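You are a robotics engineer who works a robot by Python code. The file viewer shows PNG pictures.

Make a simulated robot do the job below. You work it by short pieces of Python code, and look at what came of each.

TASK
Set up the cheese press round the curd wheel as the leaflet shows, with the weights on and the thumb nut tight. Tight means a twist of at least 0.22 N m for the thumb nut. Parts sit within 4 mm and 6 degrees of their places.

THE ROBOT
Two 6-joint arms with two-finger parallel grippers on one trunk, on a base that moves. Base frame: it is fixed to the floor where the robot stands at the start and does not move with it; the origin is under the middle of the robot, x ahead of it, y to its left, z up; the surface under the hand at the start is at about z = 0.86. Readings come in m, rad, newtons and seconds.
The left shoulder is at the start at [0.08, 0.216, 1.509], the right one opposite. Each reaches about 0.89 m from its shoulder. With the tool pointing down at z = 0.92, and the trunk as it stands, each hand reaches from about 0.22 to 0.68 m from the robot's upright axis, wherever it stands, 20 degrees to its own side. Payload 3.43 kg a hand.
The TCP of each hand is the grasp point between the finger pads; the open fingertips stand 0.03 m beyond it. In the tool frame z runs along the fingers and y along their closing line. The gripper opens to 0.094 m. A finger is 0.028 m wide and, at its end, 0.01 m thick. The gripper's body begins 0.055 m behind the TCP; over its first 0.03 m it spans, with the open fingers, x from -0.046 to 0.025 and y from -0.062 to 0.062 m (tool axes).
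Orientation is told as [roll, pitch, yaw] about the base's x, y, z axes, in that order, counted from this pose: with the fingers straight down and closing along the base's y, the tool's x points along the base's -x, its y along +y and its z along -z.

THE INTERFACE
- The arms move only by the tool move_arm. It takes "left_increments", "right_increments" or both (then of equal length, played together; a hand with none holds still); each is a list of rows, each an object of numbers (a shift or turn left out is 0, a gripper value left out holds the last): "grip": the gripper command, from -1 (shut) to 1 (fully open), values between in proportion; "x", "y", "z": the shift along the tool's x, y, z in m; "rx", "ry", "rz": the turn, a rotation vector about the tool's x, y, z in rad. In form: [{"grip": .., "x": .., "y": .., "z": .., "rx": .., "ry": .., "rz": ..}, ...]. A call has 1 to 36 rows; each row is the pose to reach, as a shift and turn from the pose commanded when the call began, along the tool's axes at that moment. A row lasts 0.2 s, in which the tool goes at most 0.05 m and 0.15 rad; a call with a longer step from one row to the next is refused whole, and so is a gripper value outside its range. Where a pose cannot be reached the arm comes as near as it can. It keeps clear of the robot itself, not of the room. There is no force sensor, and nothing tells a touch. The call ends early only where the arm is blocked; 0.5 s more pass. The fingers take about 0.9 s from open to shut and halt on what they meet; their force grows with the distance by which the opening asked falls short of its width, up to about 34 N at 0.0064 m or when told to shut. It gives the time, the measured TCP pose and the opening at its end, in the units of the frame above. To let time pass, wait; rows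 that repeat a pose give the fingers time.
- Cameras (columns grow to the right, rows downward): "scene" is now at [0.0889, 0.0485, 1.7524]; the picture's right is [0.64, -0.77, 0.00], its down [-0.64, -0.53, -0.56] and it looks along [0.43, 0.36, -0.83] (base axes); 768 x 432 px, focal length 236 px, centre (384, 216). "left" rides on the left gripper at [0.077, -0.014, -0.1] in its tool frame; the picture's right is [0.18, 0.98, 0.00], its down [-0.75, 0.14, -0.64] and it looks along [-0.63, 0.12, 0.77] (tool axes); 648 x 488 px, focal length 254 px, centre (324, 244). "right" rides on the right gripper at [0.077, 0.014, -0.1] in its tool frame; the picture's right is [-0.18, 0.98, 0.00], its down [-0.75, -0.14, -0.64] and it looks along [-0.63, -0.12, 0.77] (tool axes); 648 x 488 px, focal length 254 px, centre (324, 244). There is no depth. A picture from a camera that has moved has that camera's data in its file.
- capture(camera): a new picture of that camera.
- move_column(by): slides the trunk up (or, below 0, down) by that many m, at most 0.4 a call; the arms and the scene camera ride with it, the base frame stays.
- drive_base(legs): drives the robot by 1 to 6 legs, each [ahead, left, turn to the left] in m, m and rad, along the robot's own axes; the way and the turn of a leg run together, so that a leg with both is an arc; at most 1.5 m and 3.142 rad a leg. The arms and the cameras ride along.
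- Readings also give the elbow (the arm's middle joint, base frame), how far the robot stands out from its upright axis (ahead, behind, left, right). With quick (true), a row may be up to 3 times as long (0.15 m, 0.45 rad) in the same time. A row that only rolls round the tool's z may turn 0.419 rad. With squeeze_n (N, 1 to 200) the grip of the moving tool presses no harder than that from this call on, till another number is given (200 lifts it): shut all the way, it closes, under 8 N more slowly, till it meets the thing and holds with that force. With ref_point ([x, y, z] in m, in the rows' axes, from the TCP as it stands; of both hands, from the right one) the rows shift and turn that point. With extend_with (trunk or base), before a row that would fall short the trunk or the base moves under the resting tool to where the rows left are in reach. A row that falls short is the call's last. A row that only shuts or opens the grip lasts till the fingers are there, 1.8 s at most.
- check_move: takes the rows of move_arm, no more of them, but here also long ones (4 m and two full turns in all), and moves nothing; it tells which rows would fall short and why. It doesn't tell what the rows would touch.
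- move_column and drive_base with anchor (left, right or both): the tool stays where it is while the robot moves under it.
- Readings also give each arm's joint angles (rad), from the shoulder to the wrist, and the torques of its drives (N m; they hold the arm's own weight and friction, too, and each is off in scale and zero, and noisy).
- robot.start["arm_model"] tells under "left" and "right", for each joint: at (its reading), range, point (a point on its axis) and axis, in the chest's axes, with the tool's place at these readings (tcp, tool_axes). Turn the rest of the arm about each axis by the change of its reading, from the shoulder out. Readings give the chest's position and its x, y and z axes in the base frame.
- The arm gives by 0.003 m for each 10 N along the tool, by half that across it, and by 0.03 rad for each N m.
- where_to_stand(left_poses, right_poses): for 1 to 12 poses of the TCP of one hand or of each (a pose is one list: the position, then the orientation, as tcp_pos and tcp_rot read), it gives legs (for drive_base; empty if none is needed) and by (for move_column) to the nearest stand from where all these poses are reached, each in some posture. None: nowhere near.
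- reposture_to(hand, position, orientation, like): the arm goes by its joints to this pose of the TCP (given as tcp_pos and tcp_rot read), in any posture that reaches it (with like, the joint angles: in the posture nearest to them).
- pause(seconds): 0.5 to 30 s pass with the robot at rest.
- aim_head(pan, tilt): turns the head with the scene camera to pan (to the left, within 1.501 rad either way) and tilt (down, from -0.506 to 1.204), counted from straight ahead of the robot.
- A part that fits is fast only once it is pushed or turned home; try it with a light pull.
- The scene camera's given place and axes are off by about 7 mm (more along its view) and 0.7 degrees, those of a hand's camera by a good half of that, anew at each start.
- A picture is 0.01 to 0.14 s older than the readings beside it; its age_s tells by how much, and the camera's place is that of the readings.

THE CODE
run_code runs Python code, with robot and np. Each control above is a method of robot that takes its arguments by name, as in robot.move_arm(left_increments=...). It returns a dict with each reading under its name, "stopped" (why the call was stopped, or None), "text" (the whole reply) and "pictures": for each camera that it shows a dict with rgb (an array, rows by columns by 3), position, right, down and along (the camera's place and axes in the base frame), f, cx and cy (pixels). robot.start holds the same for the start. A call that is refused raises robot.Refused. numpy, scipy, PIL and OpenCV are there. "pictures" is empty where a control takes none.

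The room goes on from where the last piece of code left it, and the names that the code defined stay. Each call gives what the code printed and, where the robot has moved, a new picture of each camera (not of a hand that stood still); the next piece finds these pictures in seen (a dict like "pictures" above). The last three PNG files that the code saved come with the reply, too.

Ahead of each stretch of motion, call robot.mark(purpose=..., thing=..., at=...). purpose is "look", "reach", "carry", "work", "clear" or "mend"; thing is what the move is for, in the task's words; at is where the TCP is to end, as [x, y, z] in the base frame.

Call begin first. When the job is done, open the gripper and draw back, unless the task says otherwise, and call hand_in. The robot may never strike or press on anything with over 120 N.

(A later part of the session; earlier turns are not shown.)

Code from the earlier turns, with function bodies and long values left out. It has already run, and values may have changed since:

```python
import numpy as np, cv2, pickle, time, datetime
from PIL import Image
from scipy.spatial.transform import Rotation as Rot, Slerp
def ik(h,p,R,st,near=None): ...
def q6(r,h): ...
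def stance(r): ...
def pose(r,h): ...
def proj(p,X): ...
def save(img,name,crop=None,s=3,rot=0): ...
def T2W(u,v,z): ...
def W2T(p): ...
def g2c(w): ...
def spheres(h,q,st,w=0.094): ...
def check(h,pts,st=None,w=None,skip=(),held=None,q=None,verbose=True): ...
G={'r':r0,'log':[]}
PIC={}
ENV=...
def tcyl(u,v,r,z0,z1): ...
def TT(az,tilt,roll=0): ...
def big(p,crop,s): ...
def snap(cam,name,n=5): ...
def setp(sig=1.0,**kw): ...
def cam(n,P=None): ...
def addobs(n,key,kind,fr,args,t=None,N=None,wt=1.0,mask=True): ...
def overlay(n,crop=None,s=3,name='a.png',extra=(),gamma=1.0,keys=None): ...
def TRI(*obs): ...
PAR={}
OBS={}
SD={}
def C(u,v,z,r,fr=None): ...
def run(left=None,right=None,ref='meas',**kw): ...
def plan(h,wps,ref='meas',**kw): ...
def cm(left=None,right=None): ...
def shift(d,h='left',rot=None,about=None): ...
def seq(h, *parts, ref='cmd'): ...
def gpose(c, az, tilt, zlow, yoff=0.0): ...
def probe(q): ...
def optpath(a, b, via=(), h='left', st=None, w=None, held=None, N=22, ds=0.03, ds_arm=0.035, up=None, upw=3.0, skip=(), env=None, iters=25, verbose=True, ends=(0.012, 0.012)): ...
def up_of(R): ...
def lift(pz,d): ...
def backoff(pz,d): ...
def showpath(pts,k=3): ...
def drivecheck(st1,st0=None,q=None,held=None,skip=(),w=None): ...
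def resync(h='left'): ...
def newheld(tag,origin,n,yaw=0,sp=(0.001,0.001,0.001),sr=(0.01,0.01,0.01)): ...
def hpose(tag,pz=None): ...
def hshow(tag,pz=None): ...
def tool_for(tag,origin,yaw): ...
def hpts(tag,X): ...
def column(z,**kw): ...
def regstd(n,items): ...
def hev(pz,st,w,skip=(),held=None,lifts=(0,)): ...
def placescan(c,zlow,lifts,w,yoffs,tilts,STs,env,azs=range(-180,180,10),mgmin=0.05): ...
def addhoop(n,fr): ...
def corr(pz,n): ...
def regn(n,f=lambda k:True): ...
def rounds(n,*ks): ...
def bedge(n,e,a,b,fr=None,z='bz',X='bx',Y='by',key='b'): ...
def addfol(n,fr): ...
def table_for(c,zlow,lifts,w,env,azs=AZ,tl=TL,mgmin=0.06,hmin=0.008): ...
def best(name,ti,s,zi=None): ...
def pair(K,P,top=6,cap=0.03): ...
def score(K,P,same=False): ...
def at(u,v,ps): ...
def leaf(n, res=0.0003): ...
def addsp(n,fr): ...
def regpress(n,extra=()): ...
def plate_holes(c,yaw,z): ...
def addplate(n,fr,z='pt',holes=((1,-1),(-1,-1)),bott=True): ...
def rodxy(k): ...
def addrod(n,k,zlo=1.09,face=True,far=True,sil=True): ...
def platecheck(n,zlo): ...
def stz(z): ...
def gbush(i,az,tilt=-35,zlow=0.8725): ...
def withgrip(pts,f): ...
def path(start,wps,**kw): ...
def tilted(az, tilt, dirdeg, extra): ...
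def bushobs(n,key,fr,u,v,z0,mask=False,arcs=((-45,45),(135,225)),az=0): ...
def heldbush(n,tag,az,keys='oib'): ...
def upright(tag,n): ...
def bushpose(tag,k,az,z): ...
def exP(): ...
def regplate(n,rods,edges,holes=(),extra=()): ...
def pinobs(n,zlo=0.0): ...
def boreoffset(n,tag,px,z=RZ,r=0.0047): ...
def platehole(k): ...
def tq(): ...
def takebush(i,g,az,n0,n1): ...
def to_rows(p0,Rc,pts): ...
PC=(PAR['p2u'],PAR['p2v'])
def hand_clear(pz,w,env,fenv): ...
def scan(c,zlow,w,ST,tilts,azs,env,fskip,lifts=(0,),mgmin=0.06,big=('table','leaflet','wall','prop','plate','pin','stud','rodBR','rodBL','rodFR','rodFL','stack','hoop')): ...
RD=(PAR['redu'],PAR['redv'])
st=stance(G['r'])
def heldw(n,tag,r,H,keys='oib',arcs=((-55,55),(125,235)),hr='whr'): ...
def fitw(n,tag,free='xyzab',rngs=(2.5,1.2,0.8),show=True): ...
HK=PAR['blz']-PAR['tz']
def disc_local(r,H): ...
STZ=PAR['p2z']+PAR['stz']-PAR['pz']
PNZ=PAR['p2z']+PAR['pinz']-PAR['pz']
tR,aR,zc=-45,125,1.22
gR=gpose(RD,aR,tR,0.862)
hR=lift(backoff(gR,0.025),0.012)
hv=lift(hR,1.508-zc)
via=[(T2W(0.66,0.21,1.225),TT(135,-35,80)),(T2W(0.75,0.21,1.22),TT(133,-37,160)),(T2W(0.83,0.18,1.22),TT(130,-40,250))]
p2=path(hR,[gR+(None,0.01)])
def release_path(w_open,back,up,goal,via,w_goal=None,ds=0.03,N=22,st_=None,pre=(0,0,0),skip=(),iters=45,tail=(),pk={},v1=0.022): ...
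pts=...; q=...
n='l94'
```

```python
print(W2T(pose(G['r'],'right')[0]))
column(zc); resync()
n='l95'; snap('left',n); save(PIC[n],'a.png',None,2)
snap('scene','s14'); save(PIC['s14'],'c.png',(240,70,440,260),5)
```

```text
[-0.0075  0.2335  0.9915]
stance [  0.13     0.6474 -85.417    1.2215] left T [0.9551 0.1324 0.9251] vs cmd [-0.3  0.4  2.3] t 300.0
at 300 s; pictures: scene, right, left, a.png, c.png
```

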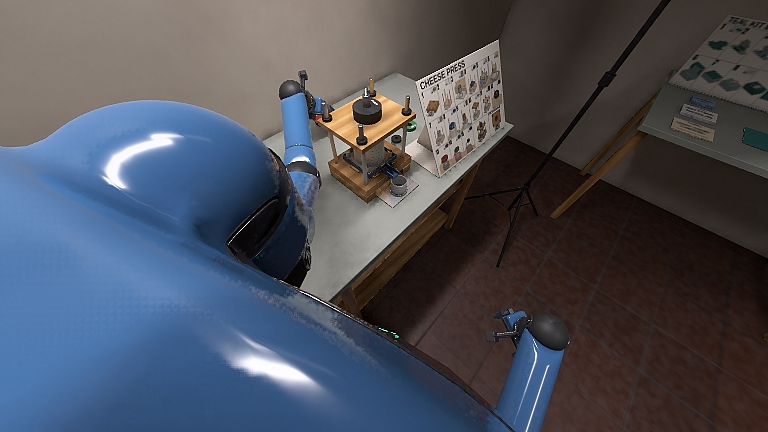

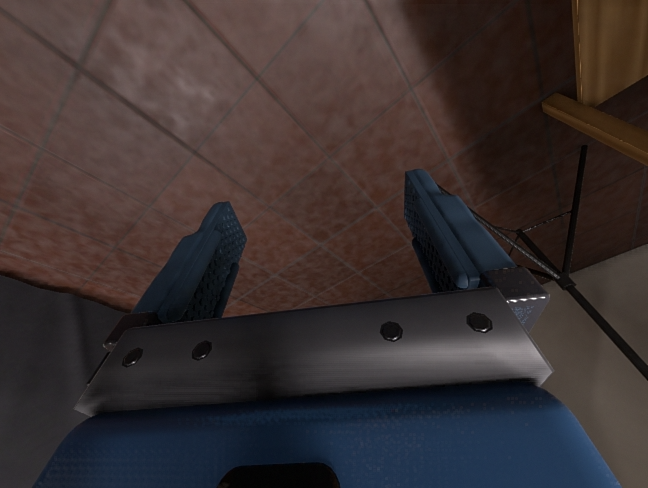

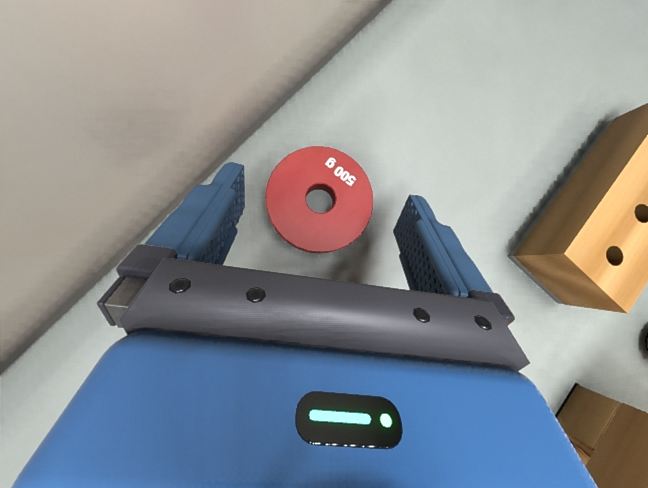

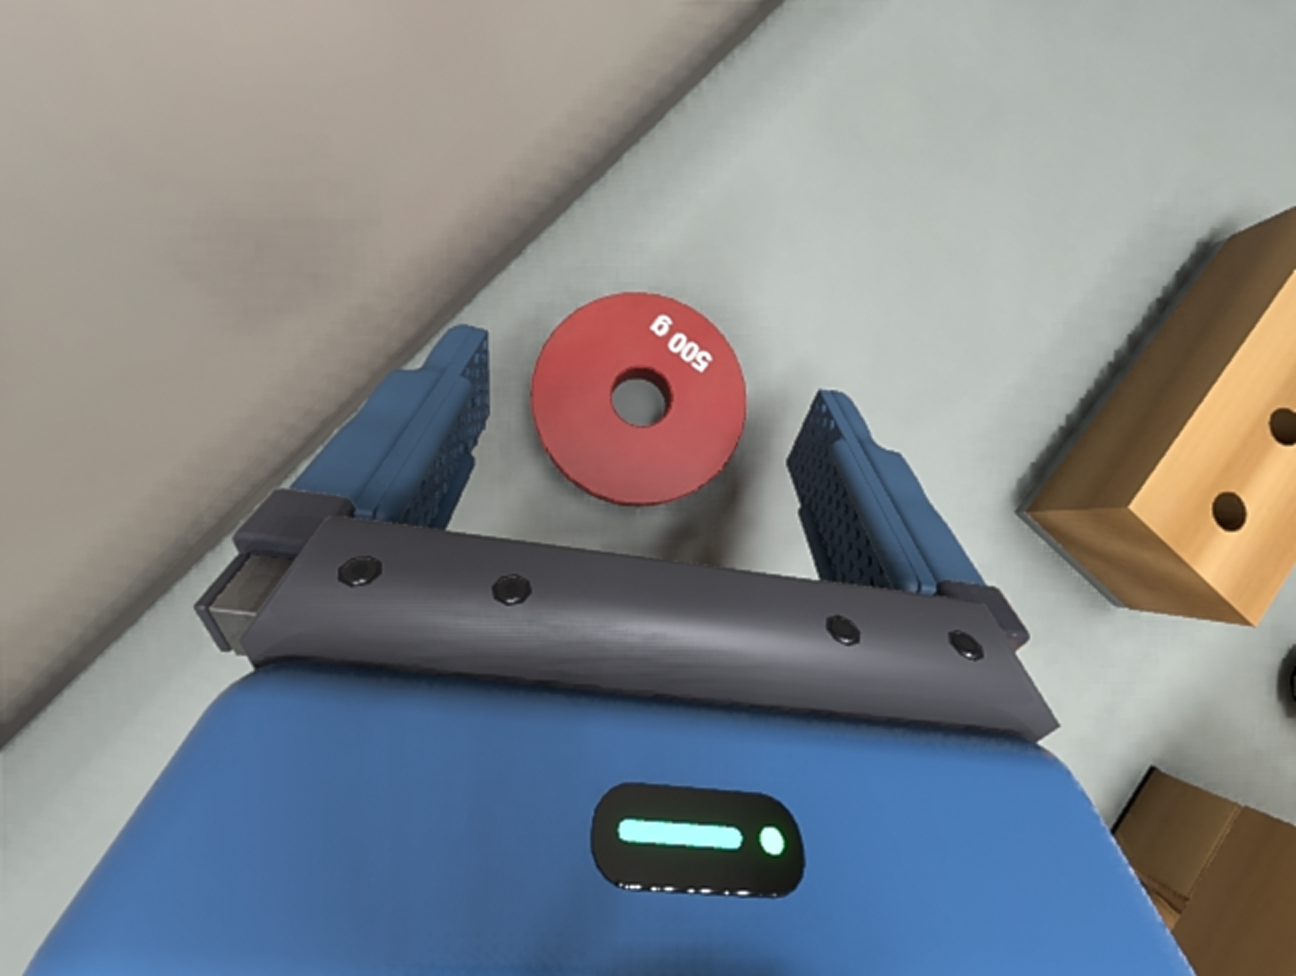

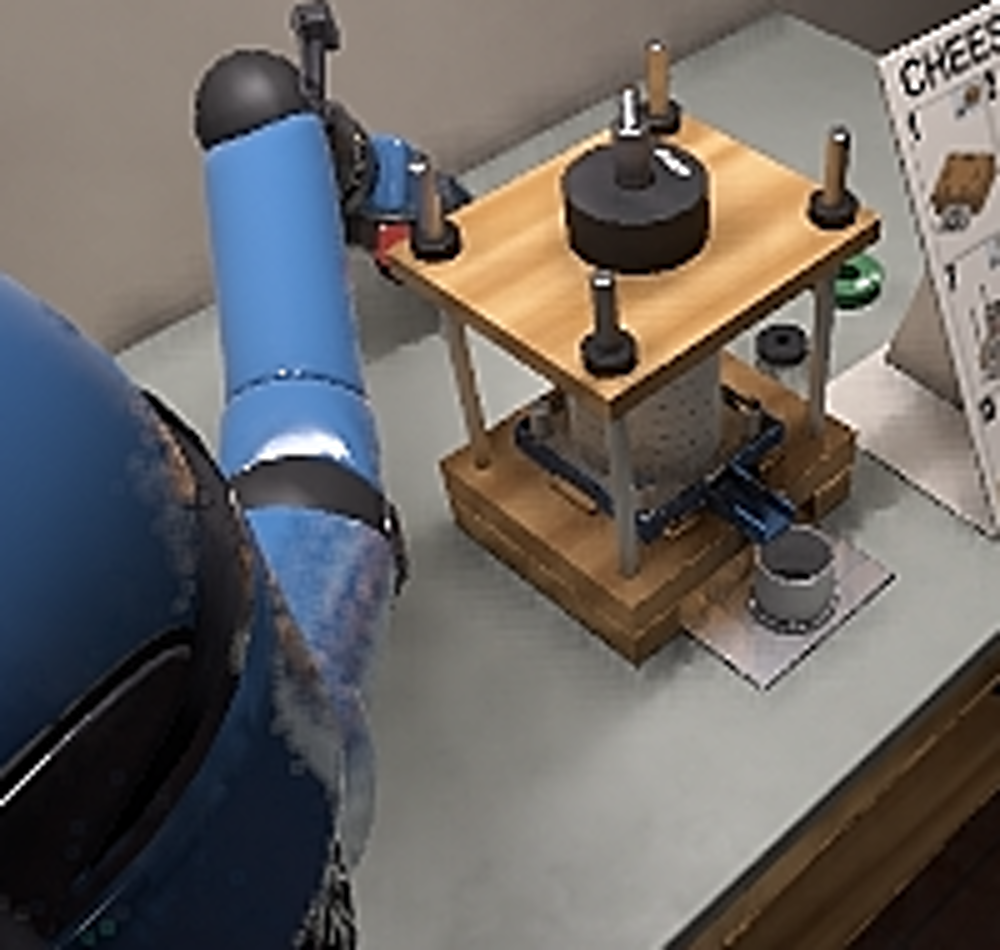

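```python
rounds(n,'red'); addobs(n,'redh','circ',None,('redu','redv','redz','whr'),N=24); addobs(n,'redb','arc',None,('redu','redv','tz+0.0003','whr'),(110,250),N=12)
bedge(n,'B',-0.10,-0.07)
for i in range(6): setp(**{n+'_%d'%i:(0.,0.001 if i<3 else 0.002)})
regn(n); overlay(n,(250,130,390,270),6,'a.png',gamma=0.8)
print([k for k in PAR if k[:2] in ('rk','ra')],PAR['redr'],PAR['redz'],SD.get('redr'),SD.get('redz'),[k for k in OBS if k[1]=='red'])
print(W2T(gR[0]),W2T(corr(gR,n)[0]-G['cmd']['left'][0]))
```

```text
registered l95 76 edges, med 0.24 [0.4, -0.9, -0.0, -0.7, -0.2, -0.1] bad []
[] 0.03872263380456369 0.874474861365172 7.227739262769678e-05 0.0003406307592479842 [('l44', 'red'), ('l45', 'red'), ('l46', 'red'), ('l47', 'red'), ('l51', 'red'), ('l52', 'red'), ('l53', 'red'), ('l55', 'red'), ('l56', 'red'), ('l62', 'red'), ('l63', 'red'), ('l64', 'red'), ('l65', 'red'), ('l66', 'red'), ('l67', 'red'), ('l69', 'red'), ('l70', 'red'), ('l72', 'red'), ('l75', 'red'), ('l79', 'red'), ('l95', 'red')]
[0.9656 0.1175 0.8931] [ 0.0104 -0.0139 -0.0319]
at 300 s; pictures: a.png
```

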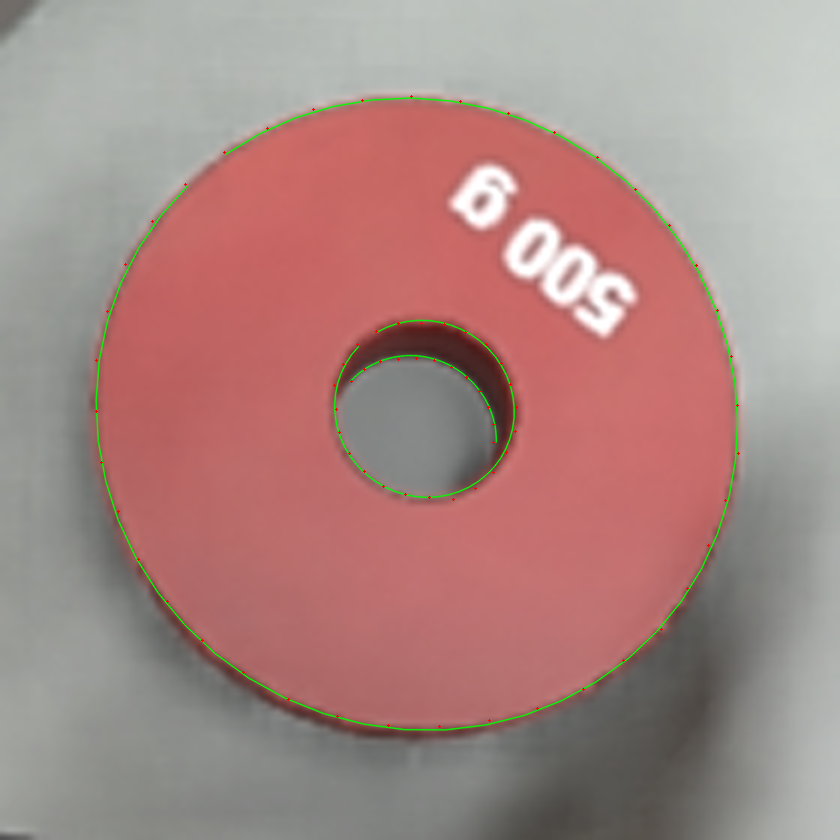

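```python
t=corr(gR,n)
pts=seq('left',('m',[lift(t,0.0)+(None,0.009)],{}),('g',-1.0)); check('left',pts[:-1],skip=('table',)); cm(pts)
r=run(left=pts); tq()
n0=n; n='l96'; snap('left',n)
for j in range(6): setp(**{n+'_%d'%j:(PAR[n0+'_%d'%j]*0.5,0.0005 if j<3 else 0.001)})
HRd=PAR['redz']-PAR['tz']
newheld('Rd',RD+(PAR['tz'],),n,np.radians(aR),sp=(0.001,0.001,0.001),sr=(0.01,0.01,0))
heldw(n,'Rd','redr',HRd); fitw(n,'Rd'); overlay(n,(230,130,420,320),5,'a.png',gamma=0.7); print(q6(G['r'],'left'))
```

```text
left rows 5 joint margin (0.226, 4, array([ 0.9106,  0.9451,  0.7345,  0.3258, -0.957 ,  2.6761])) max dq (0.05, 4) 
  clear [(0.0076, 'fing', 'red', 3), (0.0211, 'fing', 'wall', 4), (0.03, 'fore', 'plate', 4), (0.0407, 'fore', 'rodBL', 4), (0.0456, 'elbow', 'plate', 4)]
every row is in reach
left T [0.9651 0.1171 0.8922] vs aim mm [-0.5 -1.2 -0. ] vs cmd [-0.5 -1.2 -0. ] rot mrad [-1.   5.   0.2] w 0.0776 chest z 1.2214 t 302.6
torques [-0.75, 21.14, 0.6, 7.44, 0.2, 0.47, -0.06] before [-0.4, 20.28, 0.38, 6.8, 0.24, 0.54, -0.06]
edges 73 median |res| px 0.19 bad: []
Rda=-0.0102(6.4)  Rdb=-0.0021(6.7)  Rdx=-0.0132(0.1)  Rdy=0.0001(0.1)  Rdz=0.0318(0.2)
Rd origin [0.9725 0.1058 0.8603] axis lean (u,v) mrad [-7.1 -7.6] yaw 2.1817
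[ 0.913  0.949  0.728  0.33  -0.956  2.676]
at 303 s; pictures: scene, left, a.png
```

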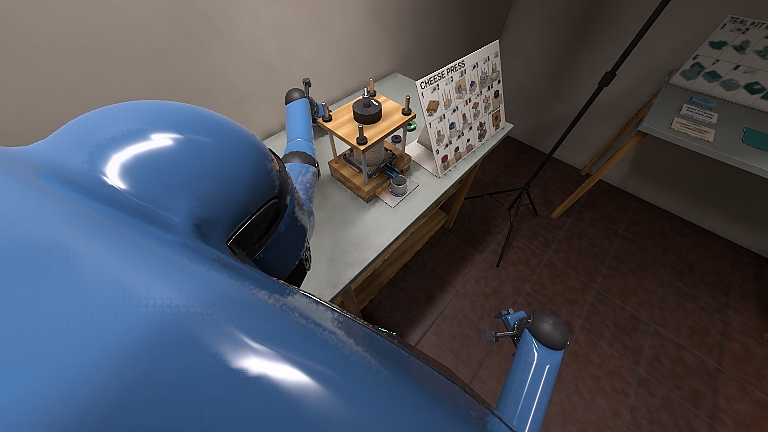

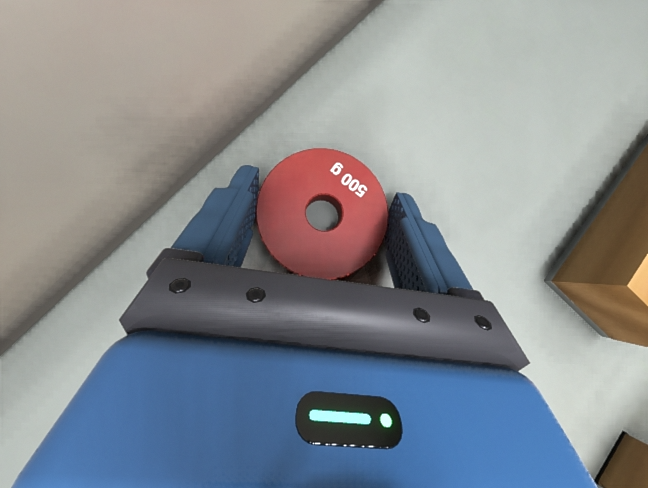

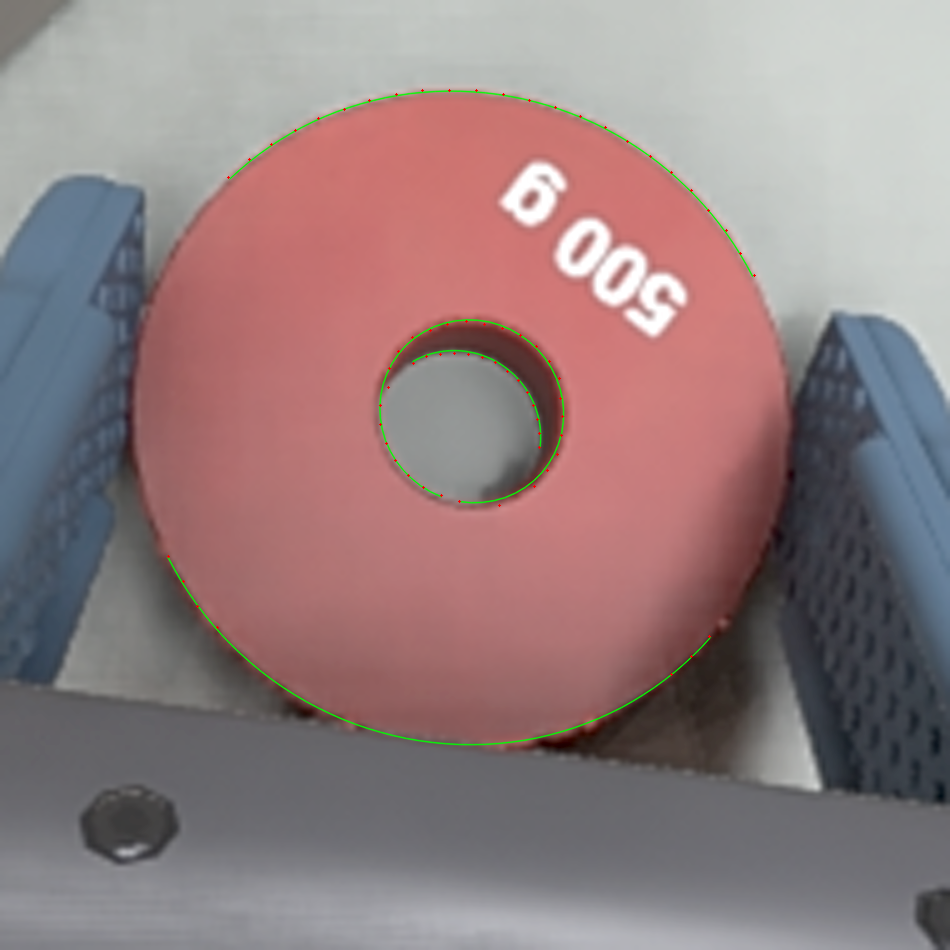

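```python
setp(Rda=(0.,0.003),Rdb=(0.,0.003)); fitw(n,'Rd',rngs=(1.2,0.8),show=False)
ENV.pop('red',None); held=hpts('Rd',disc_local(0.039,HRd))
azW=78; ZB=PAR['p2z']+HK; b=tool_for('Rd',PC+(ZB,),np.radians(azW)); bT=tool_for('Rd',PC+(STZ+0.008,),np.radians(azW))
_,c1,_=drivecheck(st,held=held,w=0.078,skip=('table',))
a_=lift(G['cmd']['left'],1.508-G['cz'])
wp=optpath(a_,lift(bT,0.018),via=[(T2W(0.80,0.15,1.21),TT(100,-45))],held=held,w=0.078,up=up_of(b[1]),upw=2,ds=0.03,st=st)
pts=path(a_,wp+[bT+(None,0.01)],blend=0.015,vmax=0.038,acc=0.01)
mg,cl,dq,q=check('left',pts,st=st,held=held,w=0.078,q=ik('left',*a_,st)[0]); showpath(pts,2)
assert c1>0.018 and mg>0.06 and cl>0.007
robot.mark(purpose='carry',thing='red 500 g weight',at=[float(x) for x in b[0]])
column(1.508); resync()
print(G['r']['left_gripper_width']); snap('left','l97'); dif=np.abs(PIC['l97']['rgb'].astype(int)-PIC['l96']['rgb']).sum(-1)
heldw('l97','Rd','redr',HRd,keys='oi'); old=[PAR['Rd'+k] for k in 'xyz']; fitw('l97','Rd','xyz',rngs=(2,1))
assert np.abs(np.array([PAR['Rd'+k] for k in 'xyz'])-old).max()<0.0015
pts=plan('left',wp+[bT+(None,0.01)],blend=0.015,vmax=0.038,acc=0.01)
mg,cl,dq,q=check('left',pts,held=held,w=0.078); cm(pts)
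assert mg>0.06 and cl>0.007 and dq<0.5
run(left=pts); tq()
n='l98'; snap('left',n); save(PIC[n],'a.png',None,2); save(PIC[n],'b.png',(280,165,370,255),8)
```

```text
Rd origin [0.9725 0.1057 0.8602] axis lean (u,v) mrad [-0.9 -1.3] yaw 2.1817
leg [ 0.001 -0.001  0.   ] left (0.0191, 'fore', 'plate', np.float64(0.17)) right (0.311, 'cam', 'table') base 0.022
optpath it 2 cost 1.24 len 0.35
left rows 14 joint margin (0.212, 11, array([ 0.7981,  0.2981,  1.9986,  0.6967, -1.7955,  2.4056])) max dq (0.16, 3) 
  clear [(0.0094, 'held', 'stud', 13), (0.027, 'held', 'pin', 13), (0.0316, 'fing', 'stud', 9), (0.0382, 'fing', 'wall', 0), (0.0402, 'fing', 'pin', 13)]
    [0.955 0.12  1.182] lean  45 toward  -57, cam side  -56
    [0.908 0.128 1.188] lean  45 toward  -64, cam side  -63
    [0.839 0.14  1.197] lean  45 toward  -74, cam side  -73
    [0.77  0.154 1.206] lean  45 toward  -84, cam side  -83
    [0.701 0.169 1.214] lean  45 toward  -93, cam side  -92
    [0.646 0.181 1.215] lean  45 toward -100, cam side  -99
    [0.629 0.185 1.201] lean  45 toward -102, cam side -101
    [0.629 0.185 1.193] lean  45 toward -102, cam side -101
stance [  0.1303   0.6458 -85.4195   1.5086] left T [0.9668 0.1165 1.1792] vs cmd [ 1.2 -1.8 -1. ] t 306.6
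0.0776
edges 60 median |res| px 0.13 bad: []
Rdx=-0.0129(0.1)  Rdy=-0.0001(0.1)  Rdz=0.0312(0.2)
Rd origin [0.9742 0.1062 1.148 ] axis lean (u,v) mrad [-1.8 -8. ] yaw 2.1837
left rows 14 joint margin (0.215, 11, array([ 0.7973,  0.2937,  1.9994,  0.6957, -1.7923,  2.4037])) max dq (0.16, 2) 
  clear [(0.0094, 'held', 'stud', 13), (0.027, 'held', 'pin', 13), (0.0316, 'fing', 'stud', 9), (0.0374, 'fing', 'wall', 0), (0.0402, 'fing', 'pin', 13)]
every row is in reach
left T [0.6273 0.1848 1.194 ] vs aim mm [-1.3  0.1  1.1] vs cmd [-1.3  0.1  1.1] rot mrad [-1.6 -1.7 -2.2] w 0.0776 chest z 1.5089 t 310.3
torques [-0.74, 13.59, 0.33, 7.22, 0.72, 0.65, 0.03] before [-0.61, 24.88, 0.44, 8.62, 0.41, 0.89, 0.08]
at 310 s; pictures: scene, right, left, a.png, b.png
```

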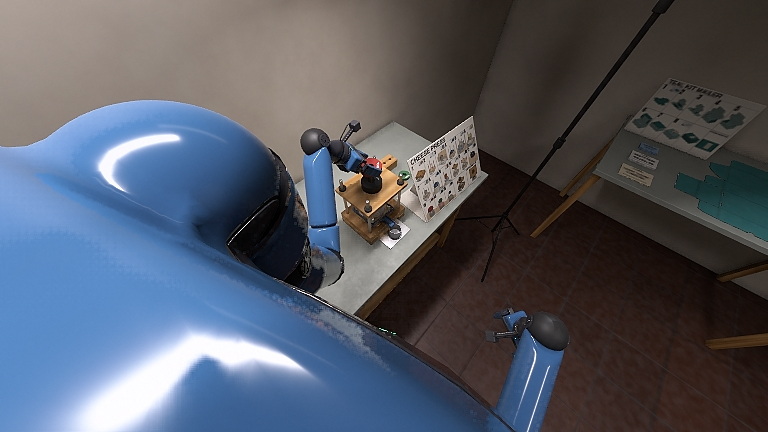

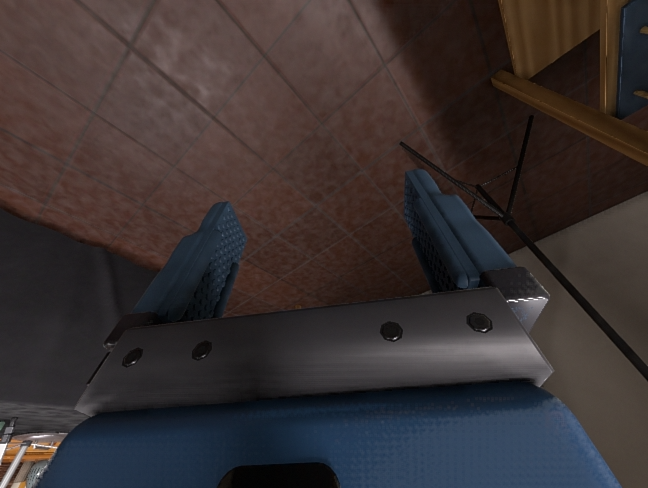

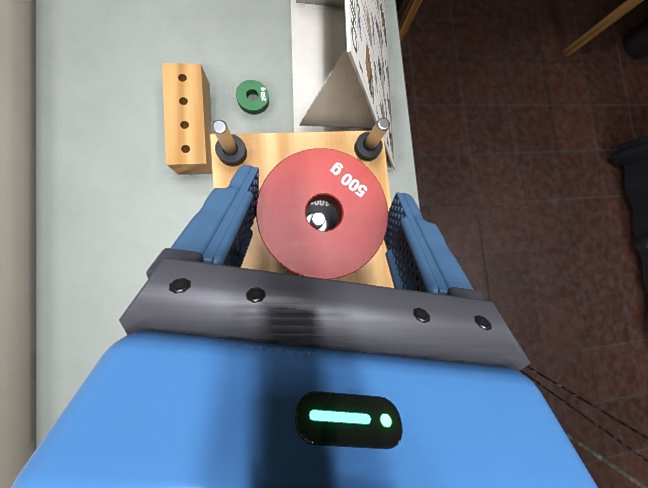

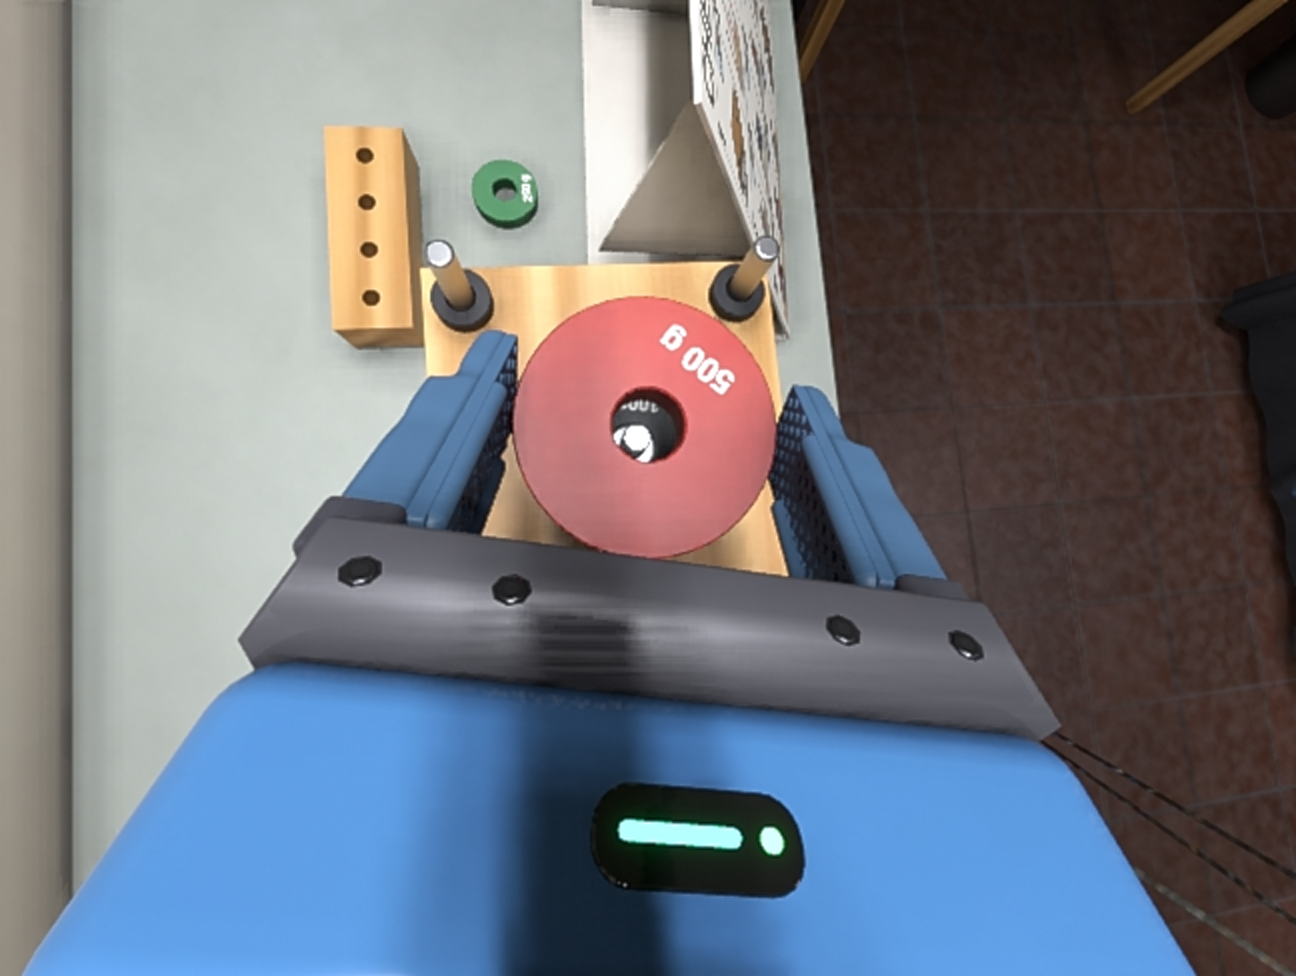

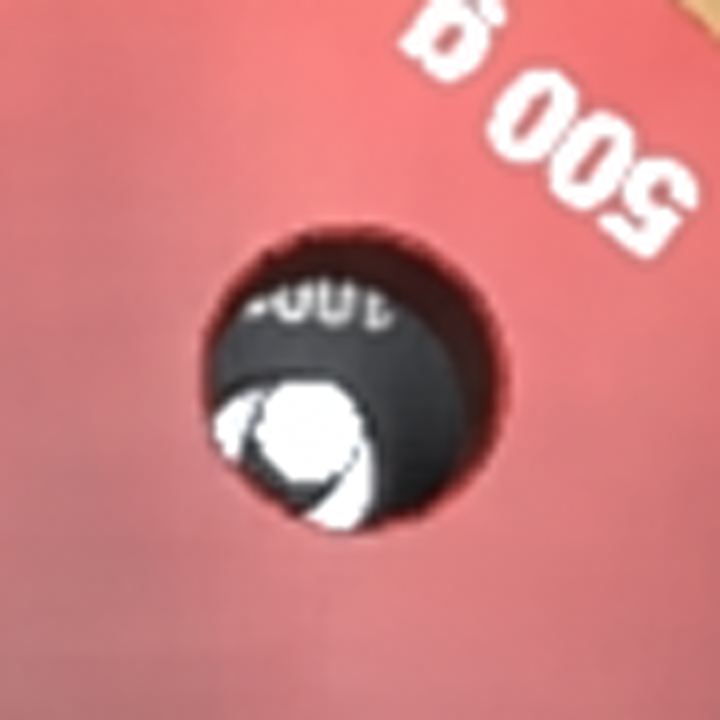

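```python
regplate(n,['BR','FR'],[('R',-0.05,0.05),('B',-0.09,-0.03),('F',-0.06,0.05)],extra=['gr']); regn(n)
heldw(n,'Rd','redr',HRd,keys='oi'); setp(Rda=(0.,0.005),Rdb=(0.,0.005)); fitw(n,'Rd',rngs=(1.5,0.8))
d,o=boreoffset(n,'Rd',(318.7,218.8),z=STZ,r=0.0044); print(PC)
overlay(n,(280,165,370,255),8,'a.png',gamma=0.8,extra=[C(*PC,PNZ,0.0084),C(*PC,STZ,0.0047)]); overlay(n,(160,60,440,300),4,'b.png')
```

```text
registered l98 146 edges, med 0.21 [0.3, -0.1, -0.6, 2.3, 1.3, -3.1] bad ['RBRa']
edges 57 median |res| px 0.16 bad: []
Rda=0.0012(4.5)  Rdb=-0.0009(4.5)  Rdx=-0.0126(0.1)  Rdy=-0.0001(0.1)  Rdz=0.0306(0.2)
Rd origin [0.6249 0.1723 1.1628] axis lean (u,v) mrad [ 0.8 -1.8] yaw 1.3563
target at 0.6254 0.1715 r 0.0043; held origin [0.6249 0.1723 1.1628] to go mm [ 0.5559 -0.8228] (click only [ 0.5148 -0.8185] )
(np.float64(0.6256020194884788), np.float64(0.1718786585862763))
at 310 s; pictures: a.png, b.png
```

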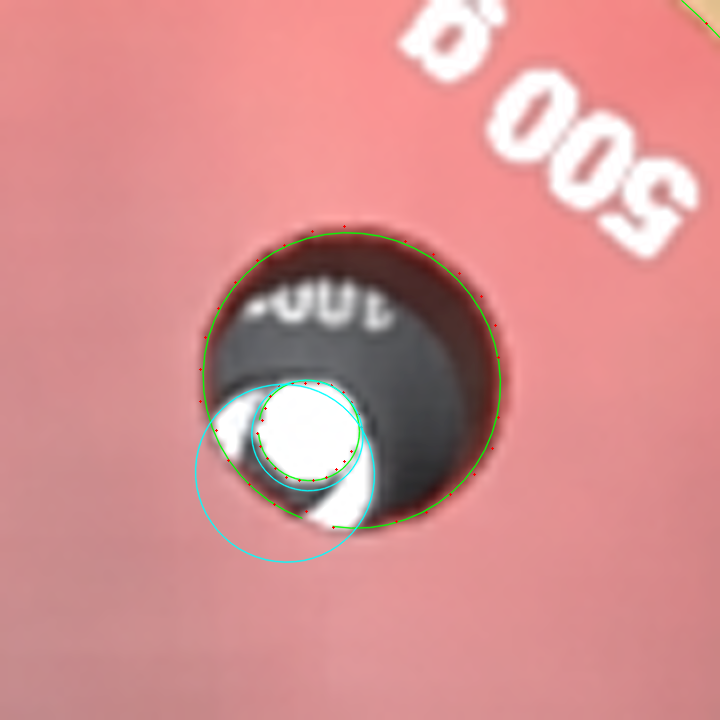

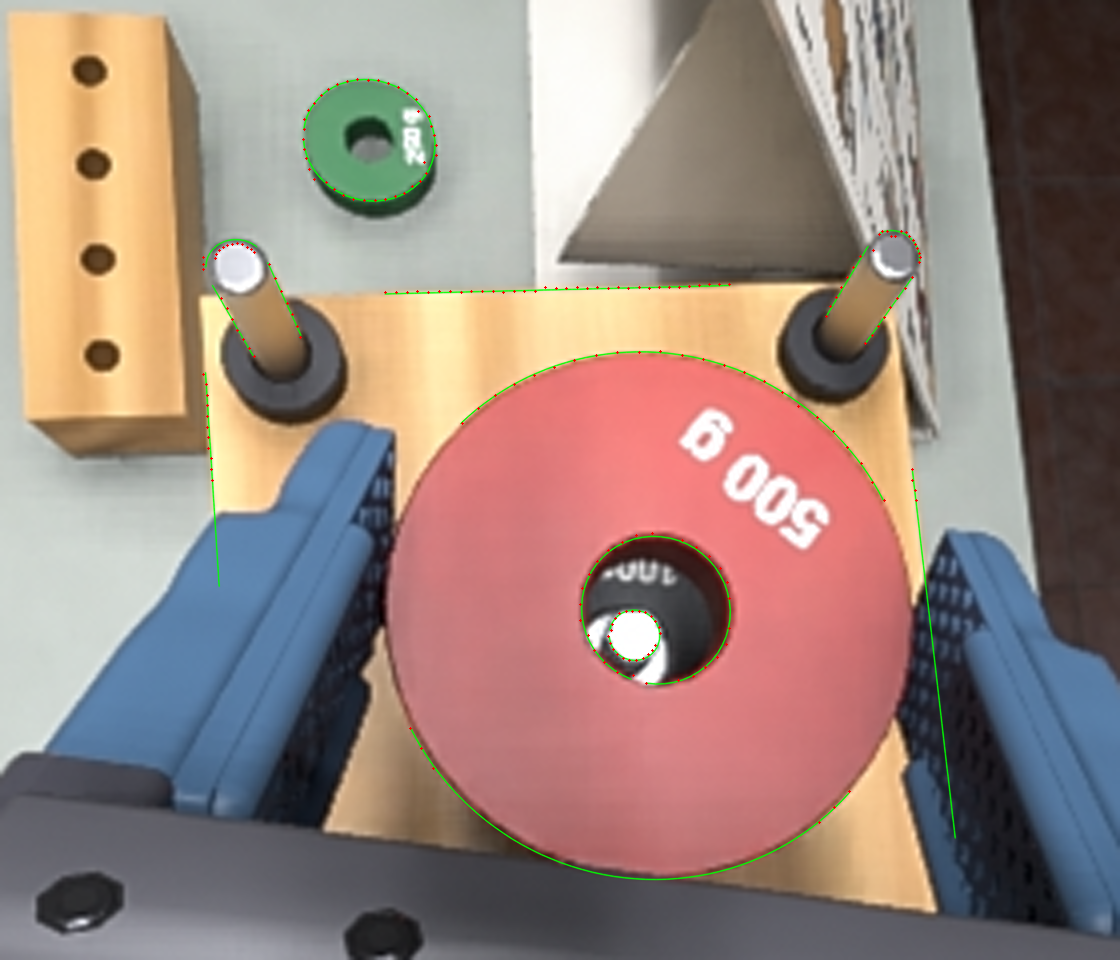

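```python
PAR['Rdx'],PAR['Rdz']=-0.0131,0.0316
dd=np.array([0.0007,-0.0006]); z0=hpose('Rd',n)[0][2]; print(z0)
pts=plan('left',[shift([dd[0],dd[1],-0.006])+(None,0.01),shift([dd[0],dd[1],1.139-z0])+(None,0.01),shift([dd[0],dd[1],1.127-z0])+(None,0.004)],blend=0.002)
check('left',pts); cm(pts)
run(left=pts); tq()
n='l99'; snap('left',n)
regplate(n,['BR','FR'],[('R',-0.05,0.05),('B',-0.09,-0.03),('F',-0.06,0.05)],extra=['gr']); regn(n)
heldw(n,'Rd','redr',HRd,keys='o'); hshow('Rd',n)
overlay(n,(280,165,370,255),8,'a.png',gamma=0.8,extra=[C(*PC,PNZ,0.0084),C(*PC,STZ,0.0047)]); overlay(n,(160,40,460,300),3,'b.png')
```

```text
1.1617121788338318
left rows 6 joint margin (0.27, 0, array([ 0.7944,  0.2554,  1.9619,  0.6871, -1.737 ,  2.3517])) max dq (0.03, 0) 
  clear [(0.0243, 'fing', 'black', 5), (0.0277, 'fing', 'pin', 3), (0.0326, 'fing', 'stud', 3), (0.0433, 'body', 'rodBL', 5), (0.0491, 'body', 'rodFL', 5)]
every row is in reach
left T [0.6293 0.1848 1.1582] vs aim mm [-0.1  0.7 -0. ] vs cmd [-0.1  0.7 -0. ] rot mrad [-1.7 -2.3 -2.5] w 0.0776 chest z 1.5089 t 311.8
torques [-0.44, 13.12, 0.39, 7.49, 0.71, 0.75, 0.01] before [-0.74, 13.59, 0.33, 7.22, 0.72, 0.65, 0.03]
registered l99 175 edges, med 0.18 [0.2, -0.7, 0.5, 1.4, 1.1, -3.0] bad ['RBRa']
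Rd origin [0.6264 0.1714 1.1271] axis lean (u,v) mrad [ 0.9 -1.2] yaw 1.3567
at 312 s; pictures: scene, left, a.png, b.png
```

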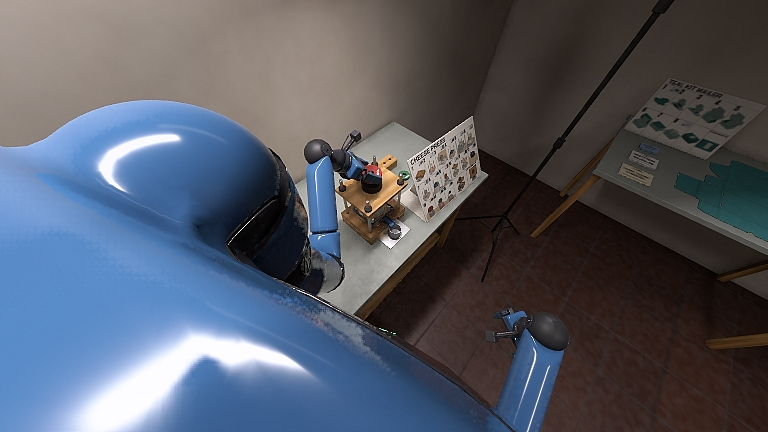

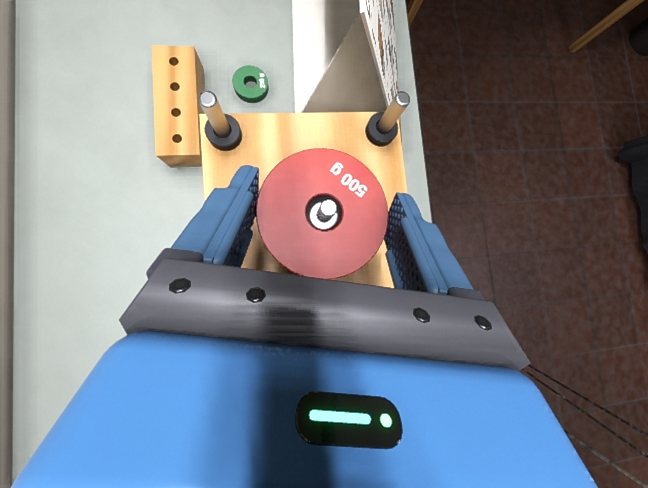

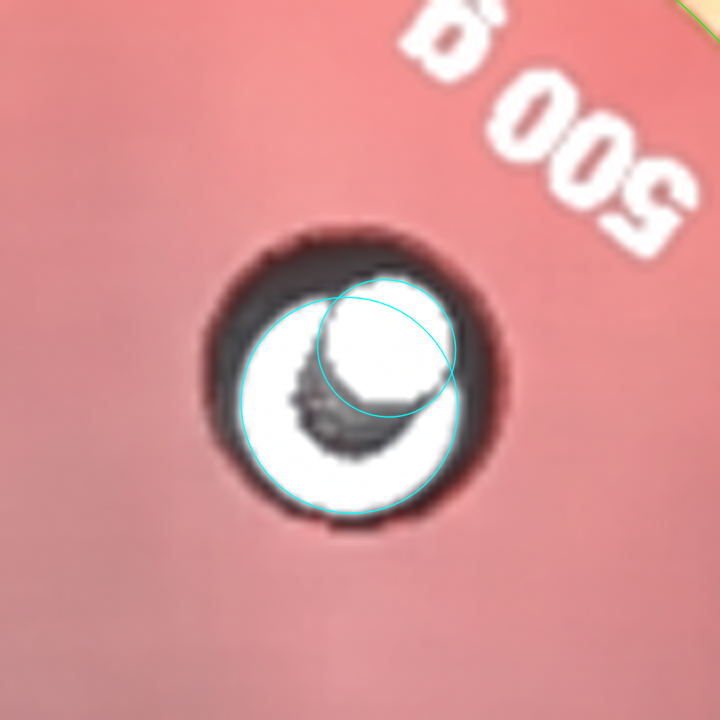

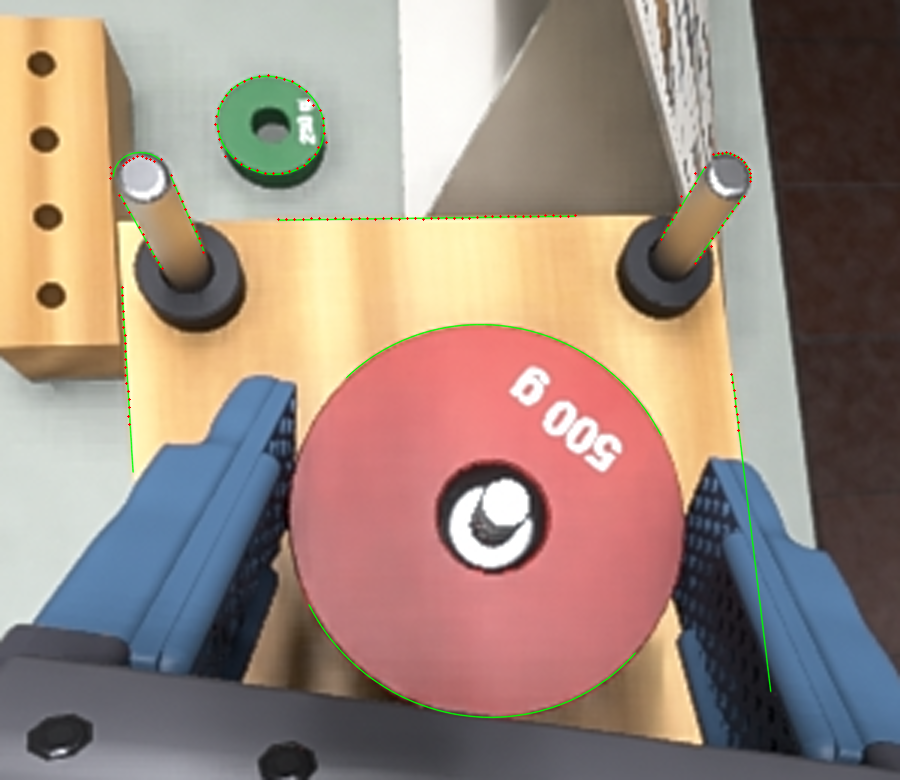

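```python
dd=np.array([-0.0006,0.0003]); z0=1.1271
pts=plan('left',[shift([dd[0],dd[1],-0.005])+(None,0.01),shift([dd[0],dd[1],1.108-z0])+(None,0.01),shift([dd[0],dd[1],1.1018-z0])+(None,0.003)],blend=0.002)
check('left',pts); cm(pts)
run(left=pts); tq()
n='l100'; snap('left',n)
regplate(n,['BR','FR'],[('R',-0.05,0.05),('B',-0.09,-0.03),('F',-0.06,0.05)],extra=['gr']); regn(n)
heldw(n,'Rd','redr',HRd,keys='o'); hshow('Rd',n)
overlay(n,(280,165,370,255),8,'a.png',gamma=0.8,extra=[C(*PC,PNZ,0.0084),C(*PC,STZ,0.0047)]); overlay(n,(140,20,480,300),3,'b.png')
```

```text
left rows 4 joint margin (0.352, 0, array([ 0.7941,  0.2086,  1.9029,  0.6786, -1.6547,  2.2846])) max dq (0.02, 1) 
  clear [(-0.0004, 'fing', 'black', 3), (0.0191, 'body', 'rodBL', 3), (0.0282, 'fing', 'pin', 3), (0.0291, 'body', 'rodFL', 3), (0.0294, 'fing', 'plate', 3)]
every row is in reach
left T [0.6285 0.1858 1.1355] vs aim mm [-0.3  1.4  2.6] vs cmd [-0.3  1.4  2.6] rot mrad [-7.1 -3.4 -2.4] w 0.0776 chest z 1.509 t 312.9
torques [-0.52, 10.58, -0.12, 6.23, 0.61, 0.32, -0.03] before [-0.44, 13.12, 0.39, 7.49, 0.71, 0.75, 0.01]
registered l100 206 edges, med 0.21 [0.4, -1.3, 0.4, 3.4, 1.9, -4.2] bad ['RBRa']
Rd origin [0.6256 0.1716 1.1043] axis lean (u,v) mrad [-0.9  1.9] yaw 1.3564
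at 313 s; pictures: scene, left, a.png, b.png
```

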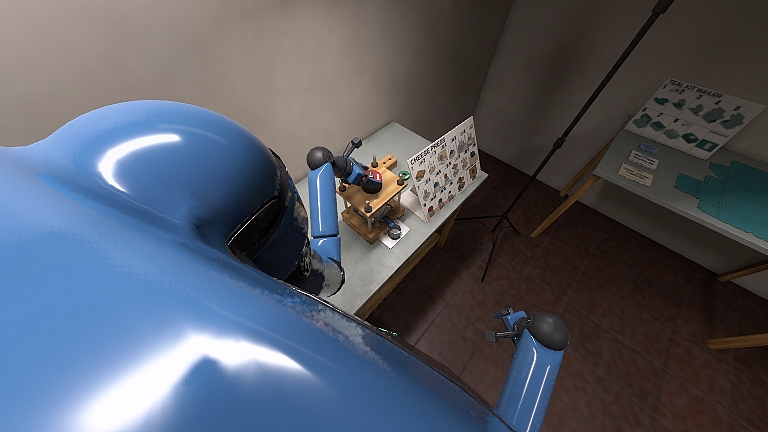

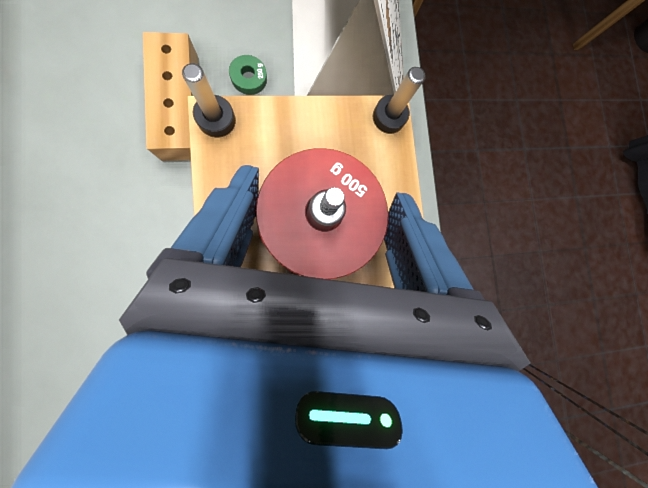

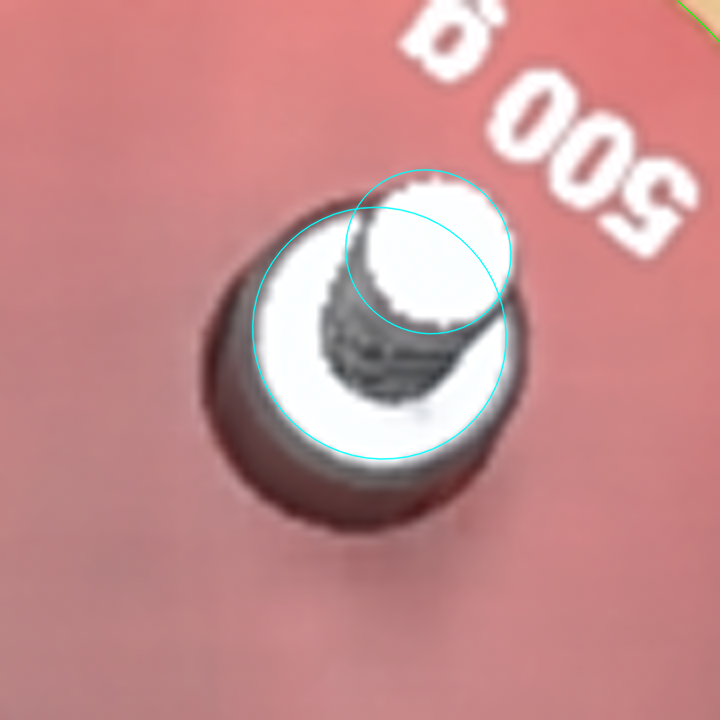

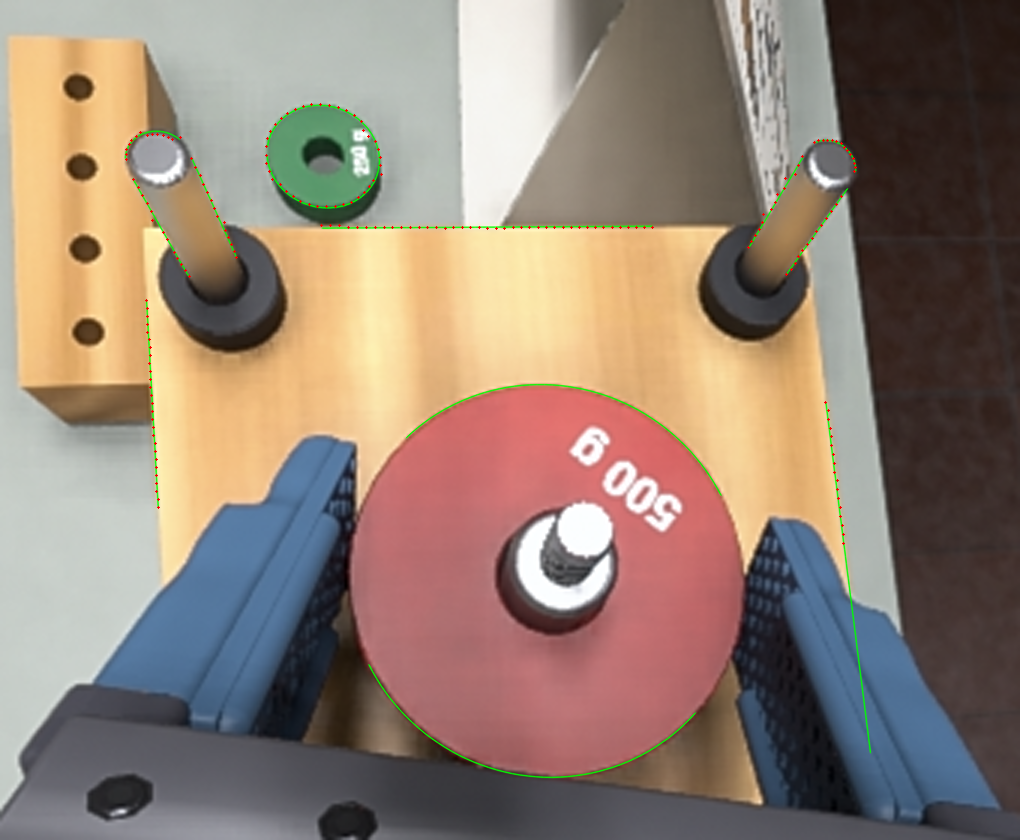

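```python
ENV['red']=tcyl(*PC,0.039,1.10,1.1195)
snap('scene','s15')
def armoverlay(n,q,stt,crop,s,name,w=0.078):
    c=cam(n); im=big(c,crop,s); off=np.array(crop[:2]); sp=spheres('left',q,stt,w)
    for k in ('upper','elbow','fore','wrist','cam','strut'):
        X,r=sp[k]; r=np.broadcast_to(r,len(X))
        for x,rr in list(zip(X,r))[::(2 if len(X)>6 else 1)]+[(X[-1],r[-1])]:
            d=x-c['position']; L=np.linalg.norm(d); d/=L; e1=np.cross(d,[0,0,1.]); e1/=np.linalg.norm(e1); e2=np.cross(d,e1); th=np.linspace(0,2*np.pi,40)
            Y=x+(rr/np.sqrt(1-(rr/L)**2))*(np.cos(th)[:,None]*e1+np.sin(th)[:,None]*e2)
            cv2.polylines(im,[np.round(((proj(c,Y)-off)*s-0.5)*8).astype(np.int32)],False,(255,255,0) if k!='fore' else (0,255,0),1,cv2.LINE_AA,3)
    Image.fromarray(im).save(name)
armoverlay('s15',q6(G['r'],'left'),stance(G['r']),(280,125,400,305),6,'a.png')
save(PIC['s15'],'b.png',(280,125,400,305),6)
print(TRI(('l86',407,171.5),('l88',468,146.5),('l87',449,155)))
print(TRI(('l81',293.5,115),('l82',292,100),('l91',422,165),('l98',300,125)))
print(TRI(('l81',316.5,162.5),('l82',319,154.5),('l86',343,178.5)))
for k in ('leaflet','prop','rack'): print(k,[ (c.cell_contents if not callable(c.cell_contents) else 'fn') for c in (ENV[k].__closure__ or [])])
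```

```text
(array([0.5863, 0.0239, 1.1242]), [array([0.6, 0. ]), array([ 0.5, -0.4]), array([-1. ,  0.5])])
(array([ 0.6109, -0.0625,  0.8605]), [array([-0.4,  0.2]), array([0.3, 0.1]), array([-0.1, -0.2]), array([ 0.5, -0.2])])
(array([0.6255, 0.0228, 0.8658]), [array([0.1, 0.4]), array([ 0. , -0.1]), array([0.3, 0. ])])
leaflet [array([[ 0.3422,  0.4818, -0.8067],
       [-0.9396,  0.1755, -0.2938],
       [-0.    ,  0.8585,  0.5128]]), array([0.5349, 0.0125, 0.9947]), array([0.2183, 0.153 , 0.004 ])]
prop [array([[ 0.9268, -0.3756,  0.    ],
       [ 0.3756,  0.9268,  0.    ],
       [ 0.    ,  0.    ,  1.    ]]), array([0.5815, 0.036 , 0.925 ]), array([0.0525, 0.145 , 0.065 ])]
rack [array([[ 0.9268, -0.3756,  0.    ],
       [ 0.3756,  0.9268,  0.    ],
       [ 0.    ,  0.    ,  1.    ]]), array([0.7622, 0.2479, 0.8835]), array([0.0315, 0.0865, 0.0235])]
at 313 s; pictures: a.png, b.png
```

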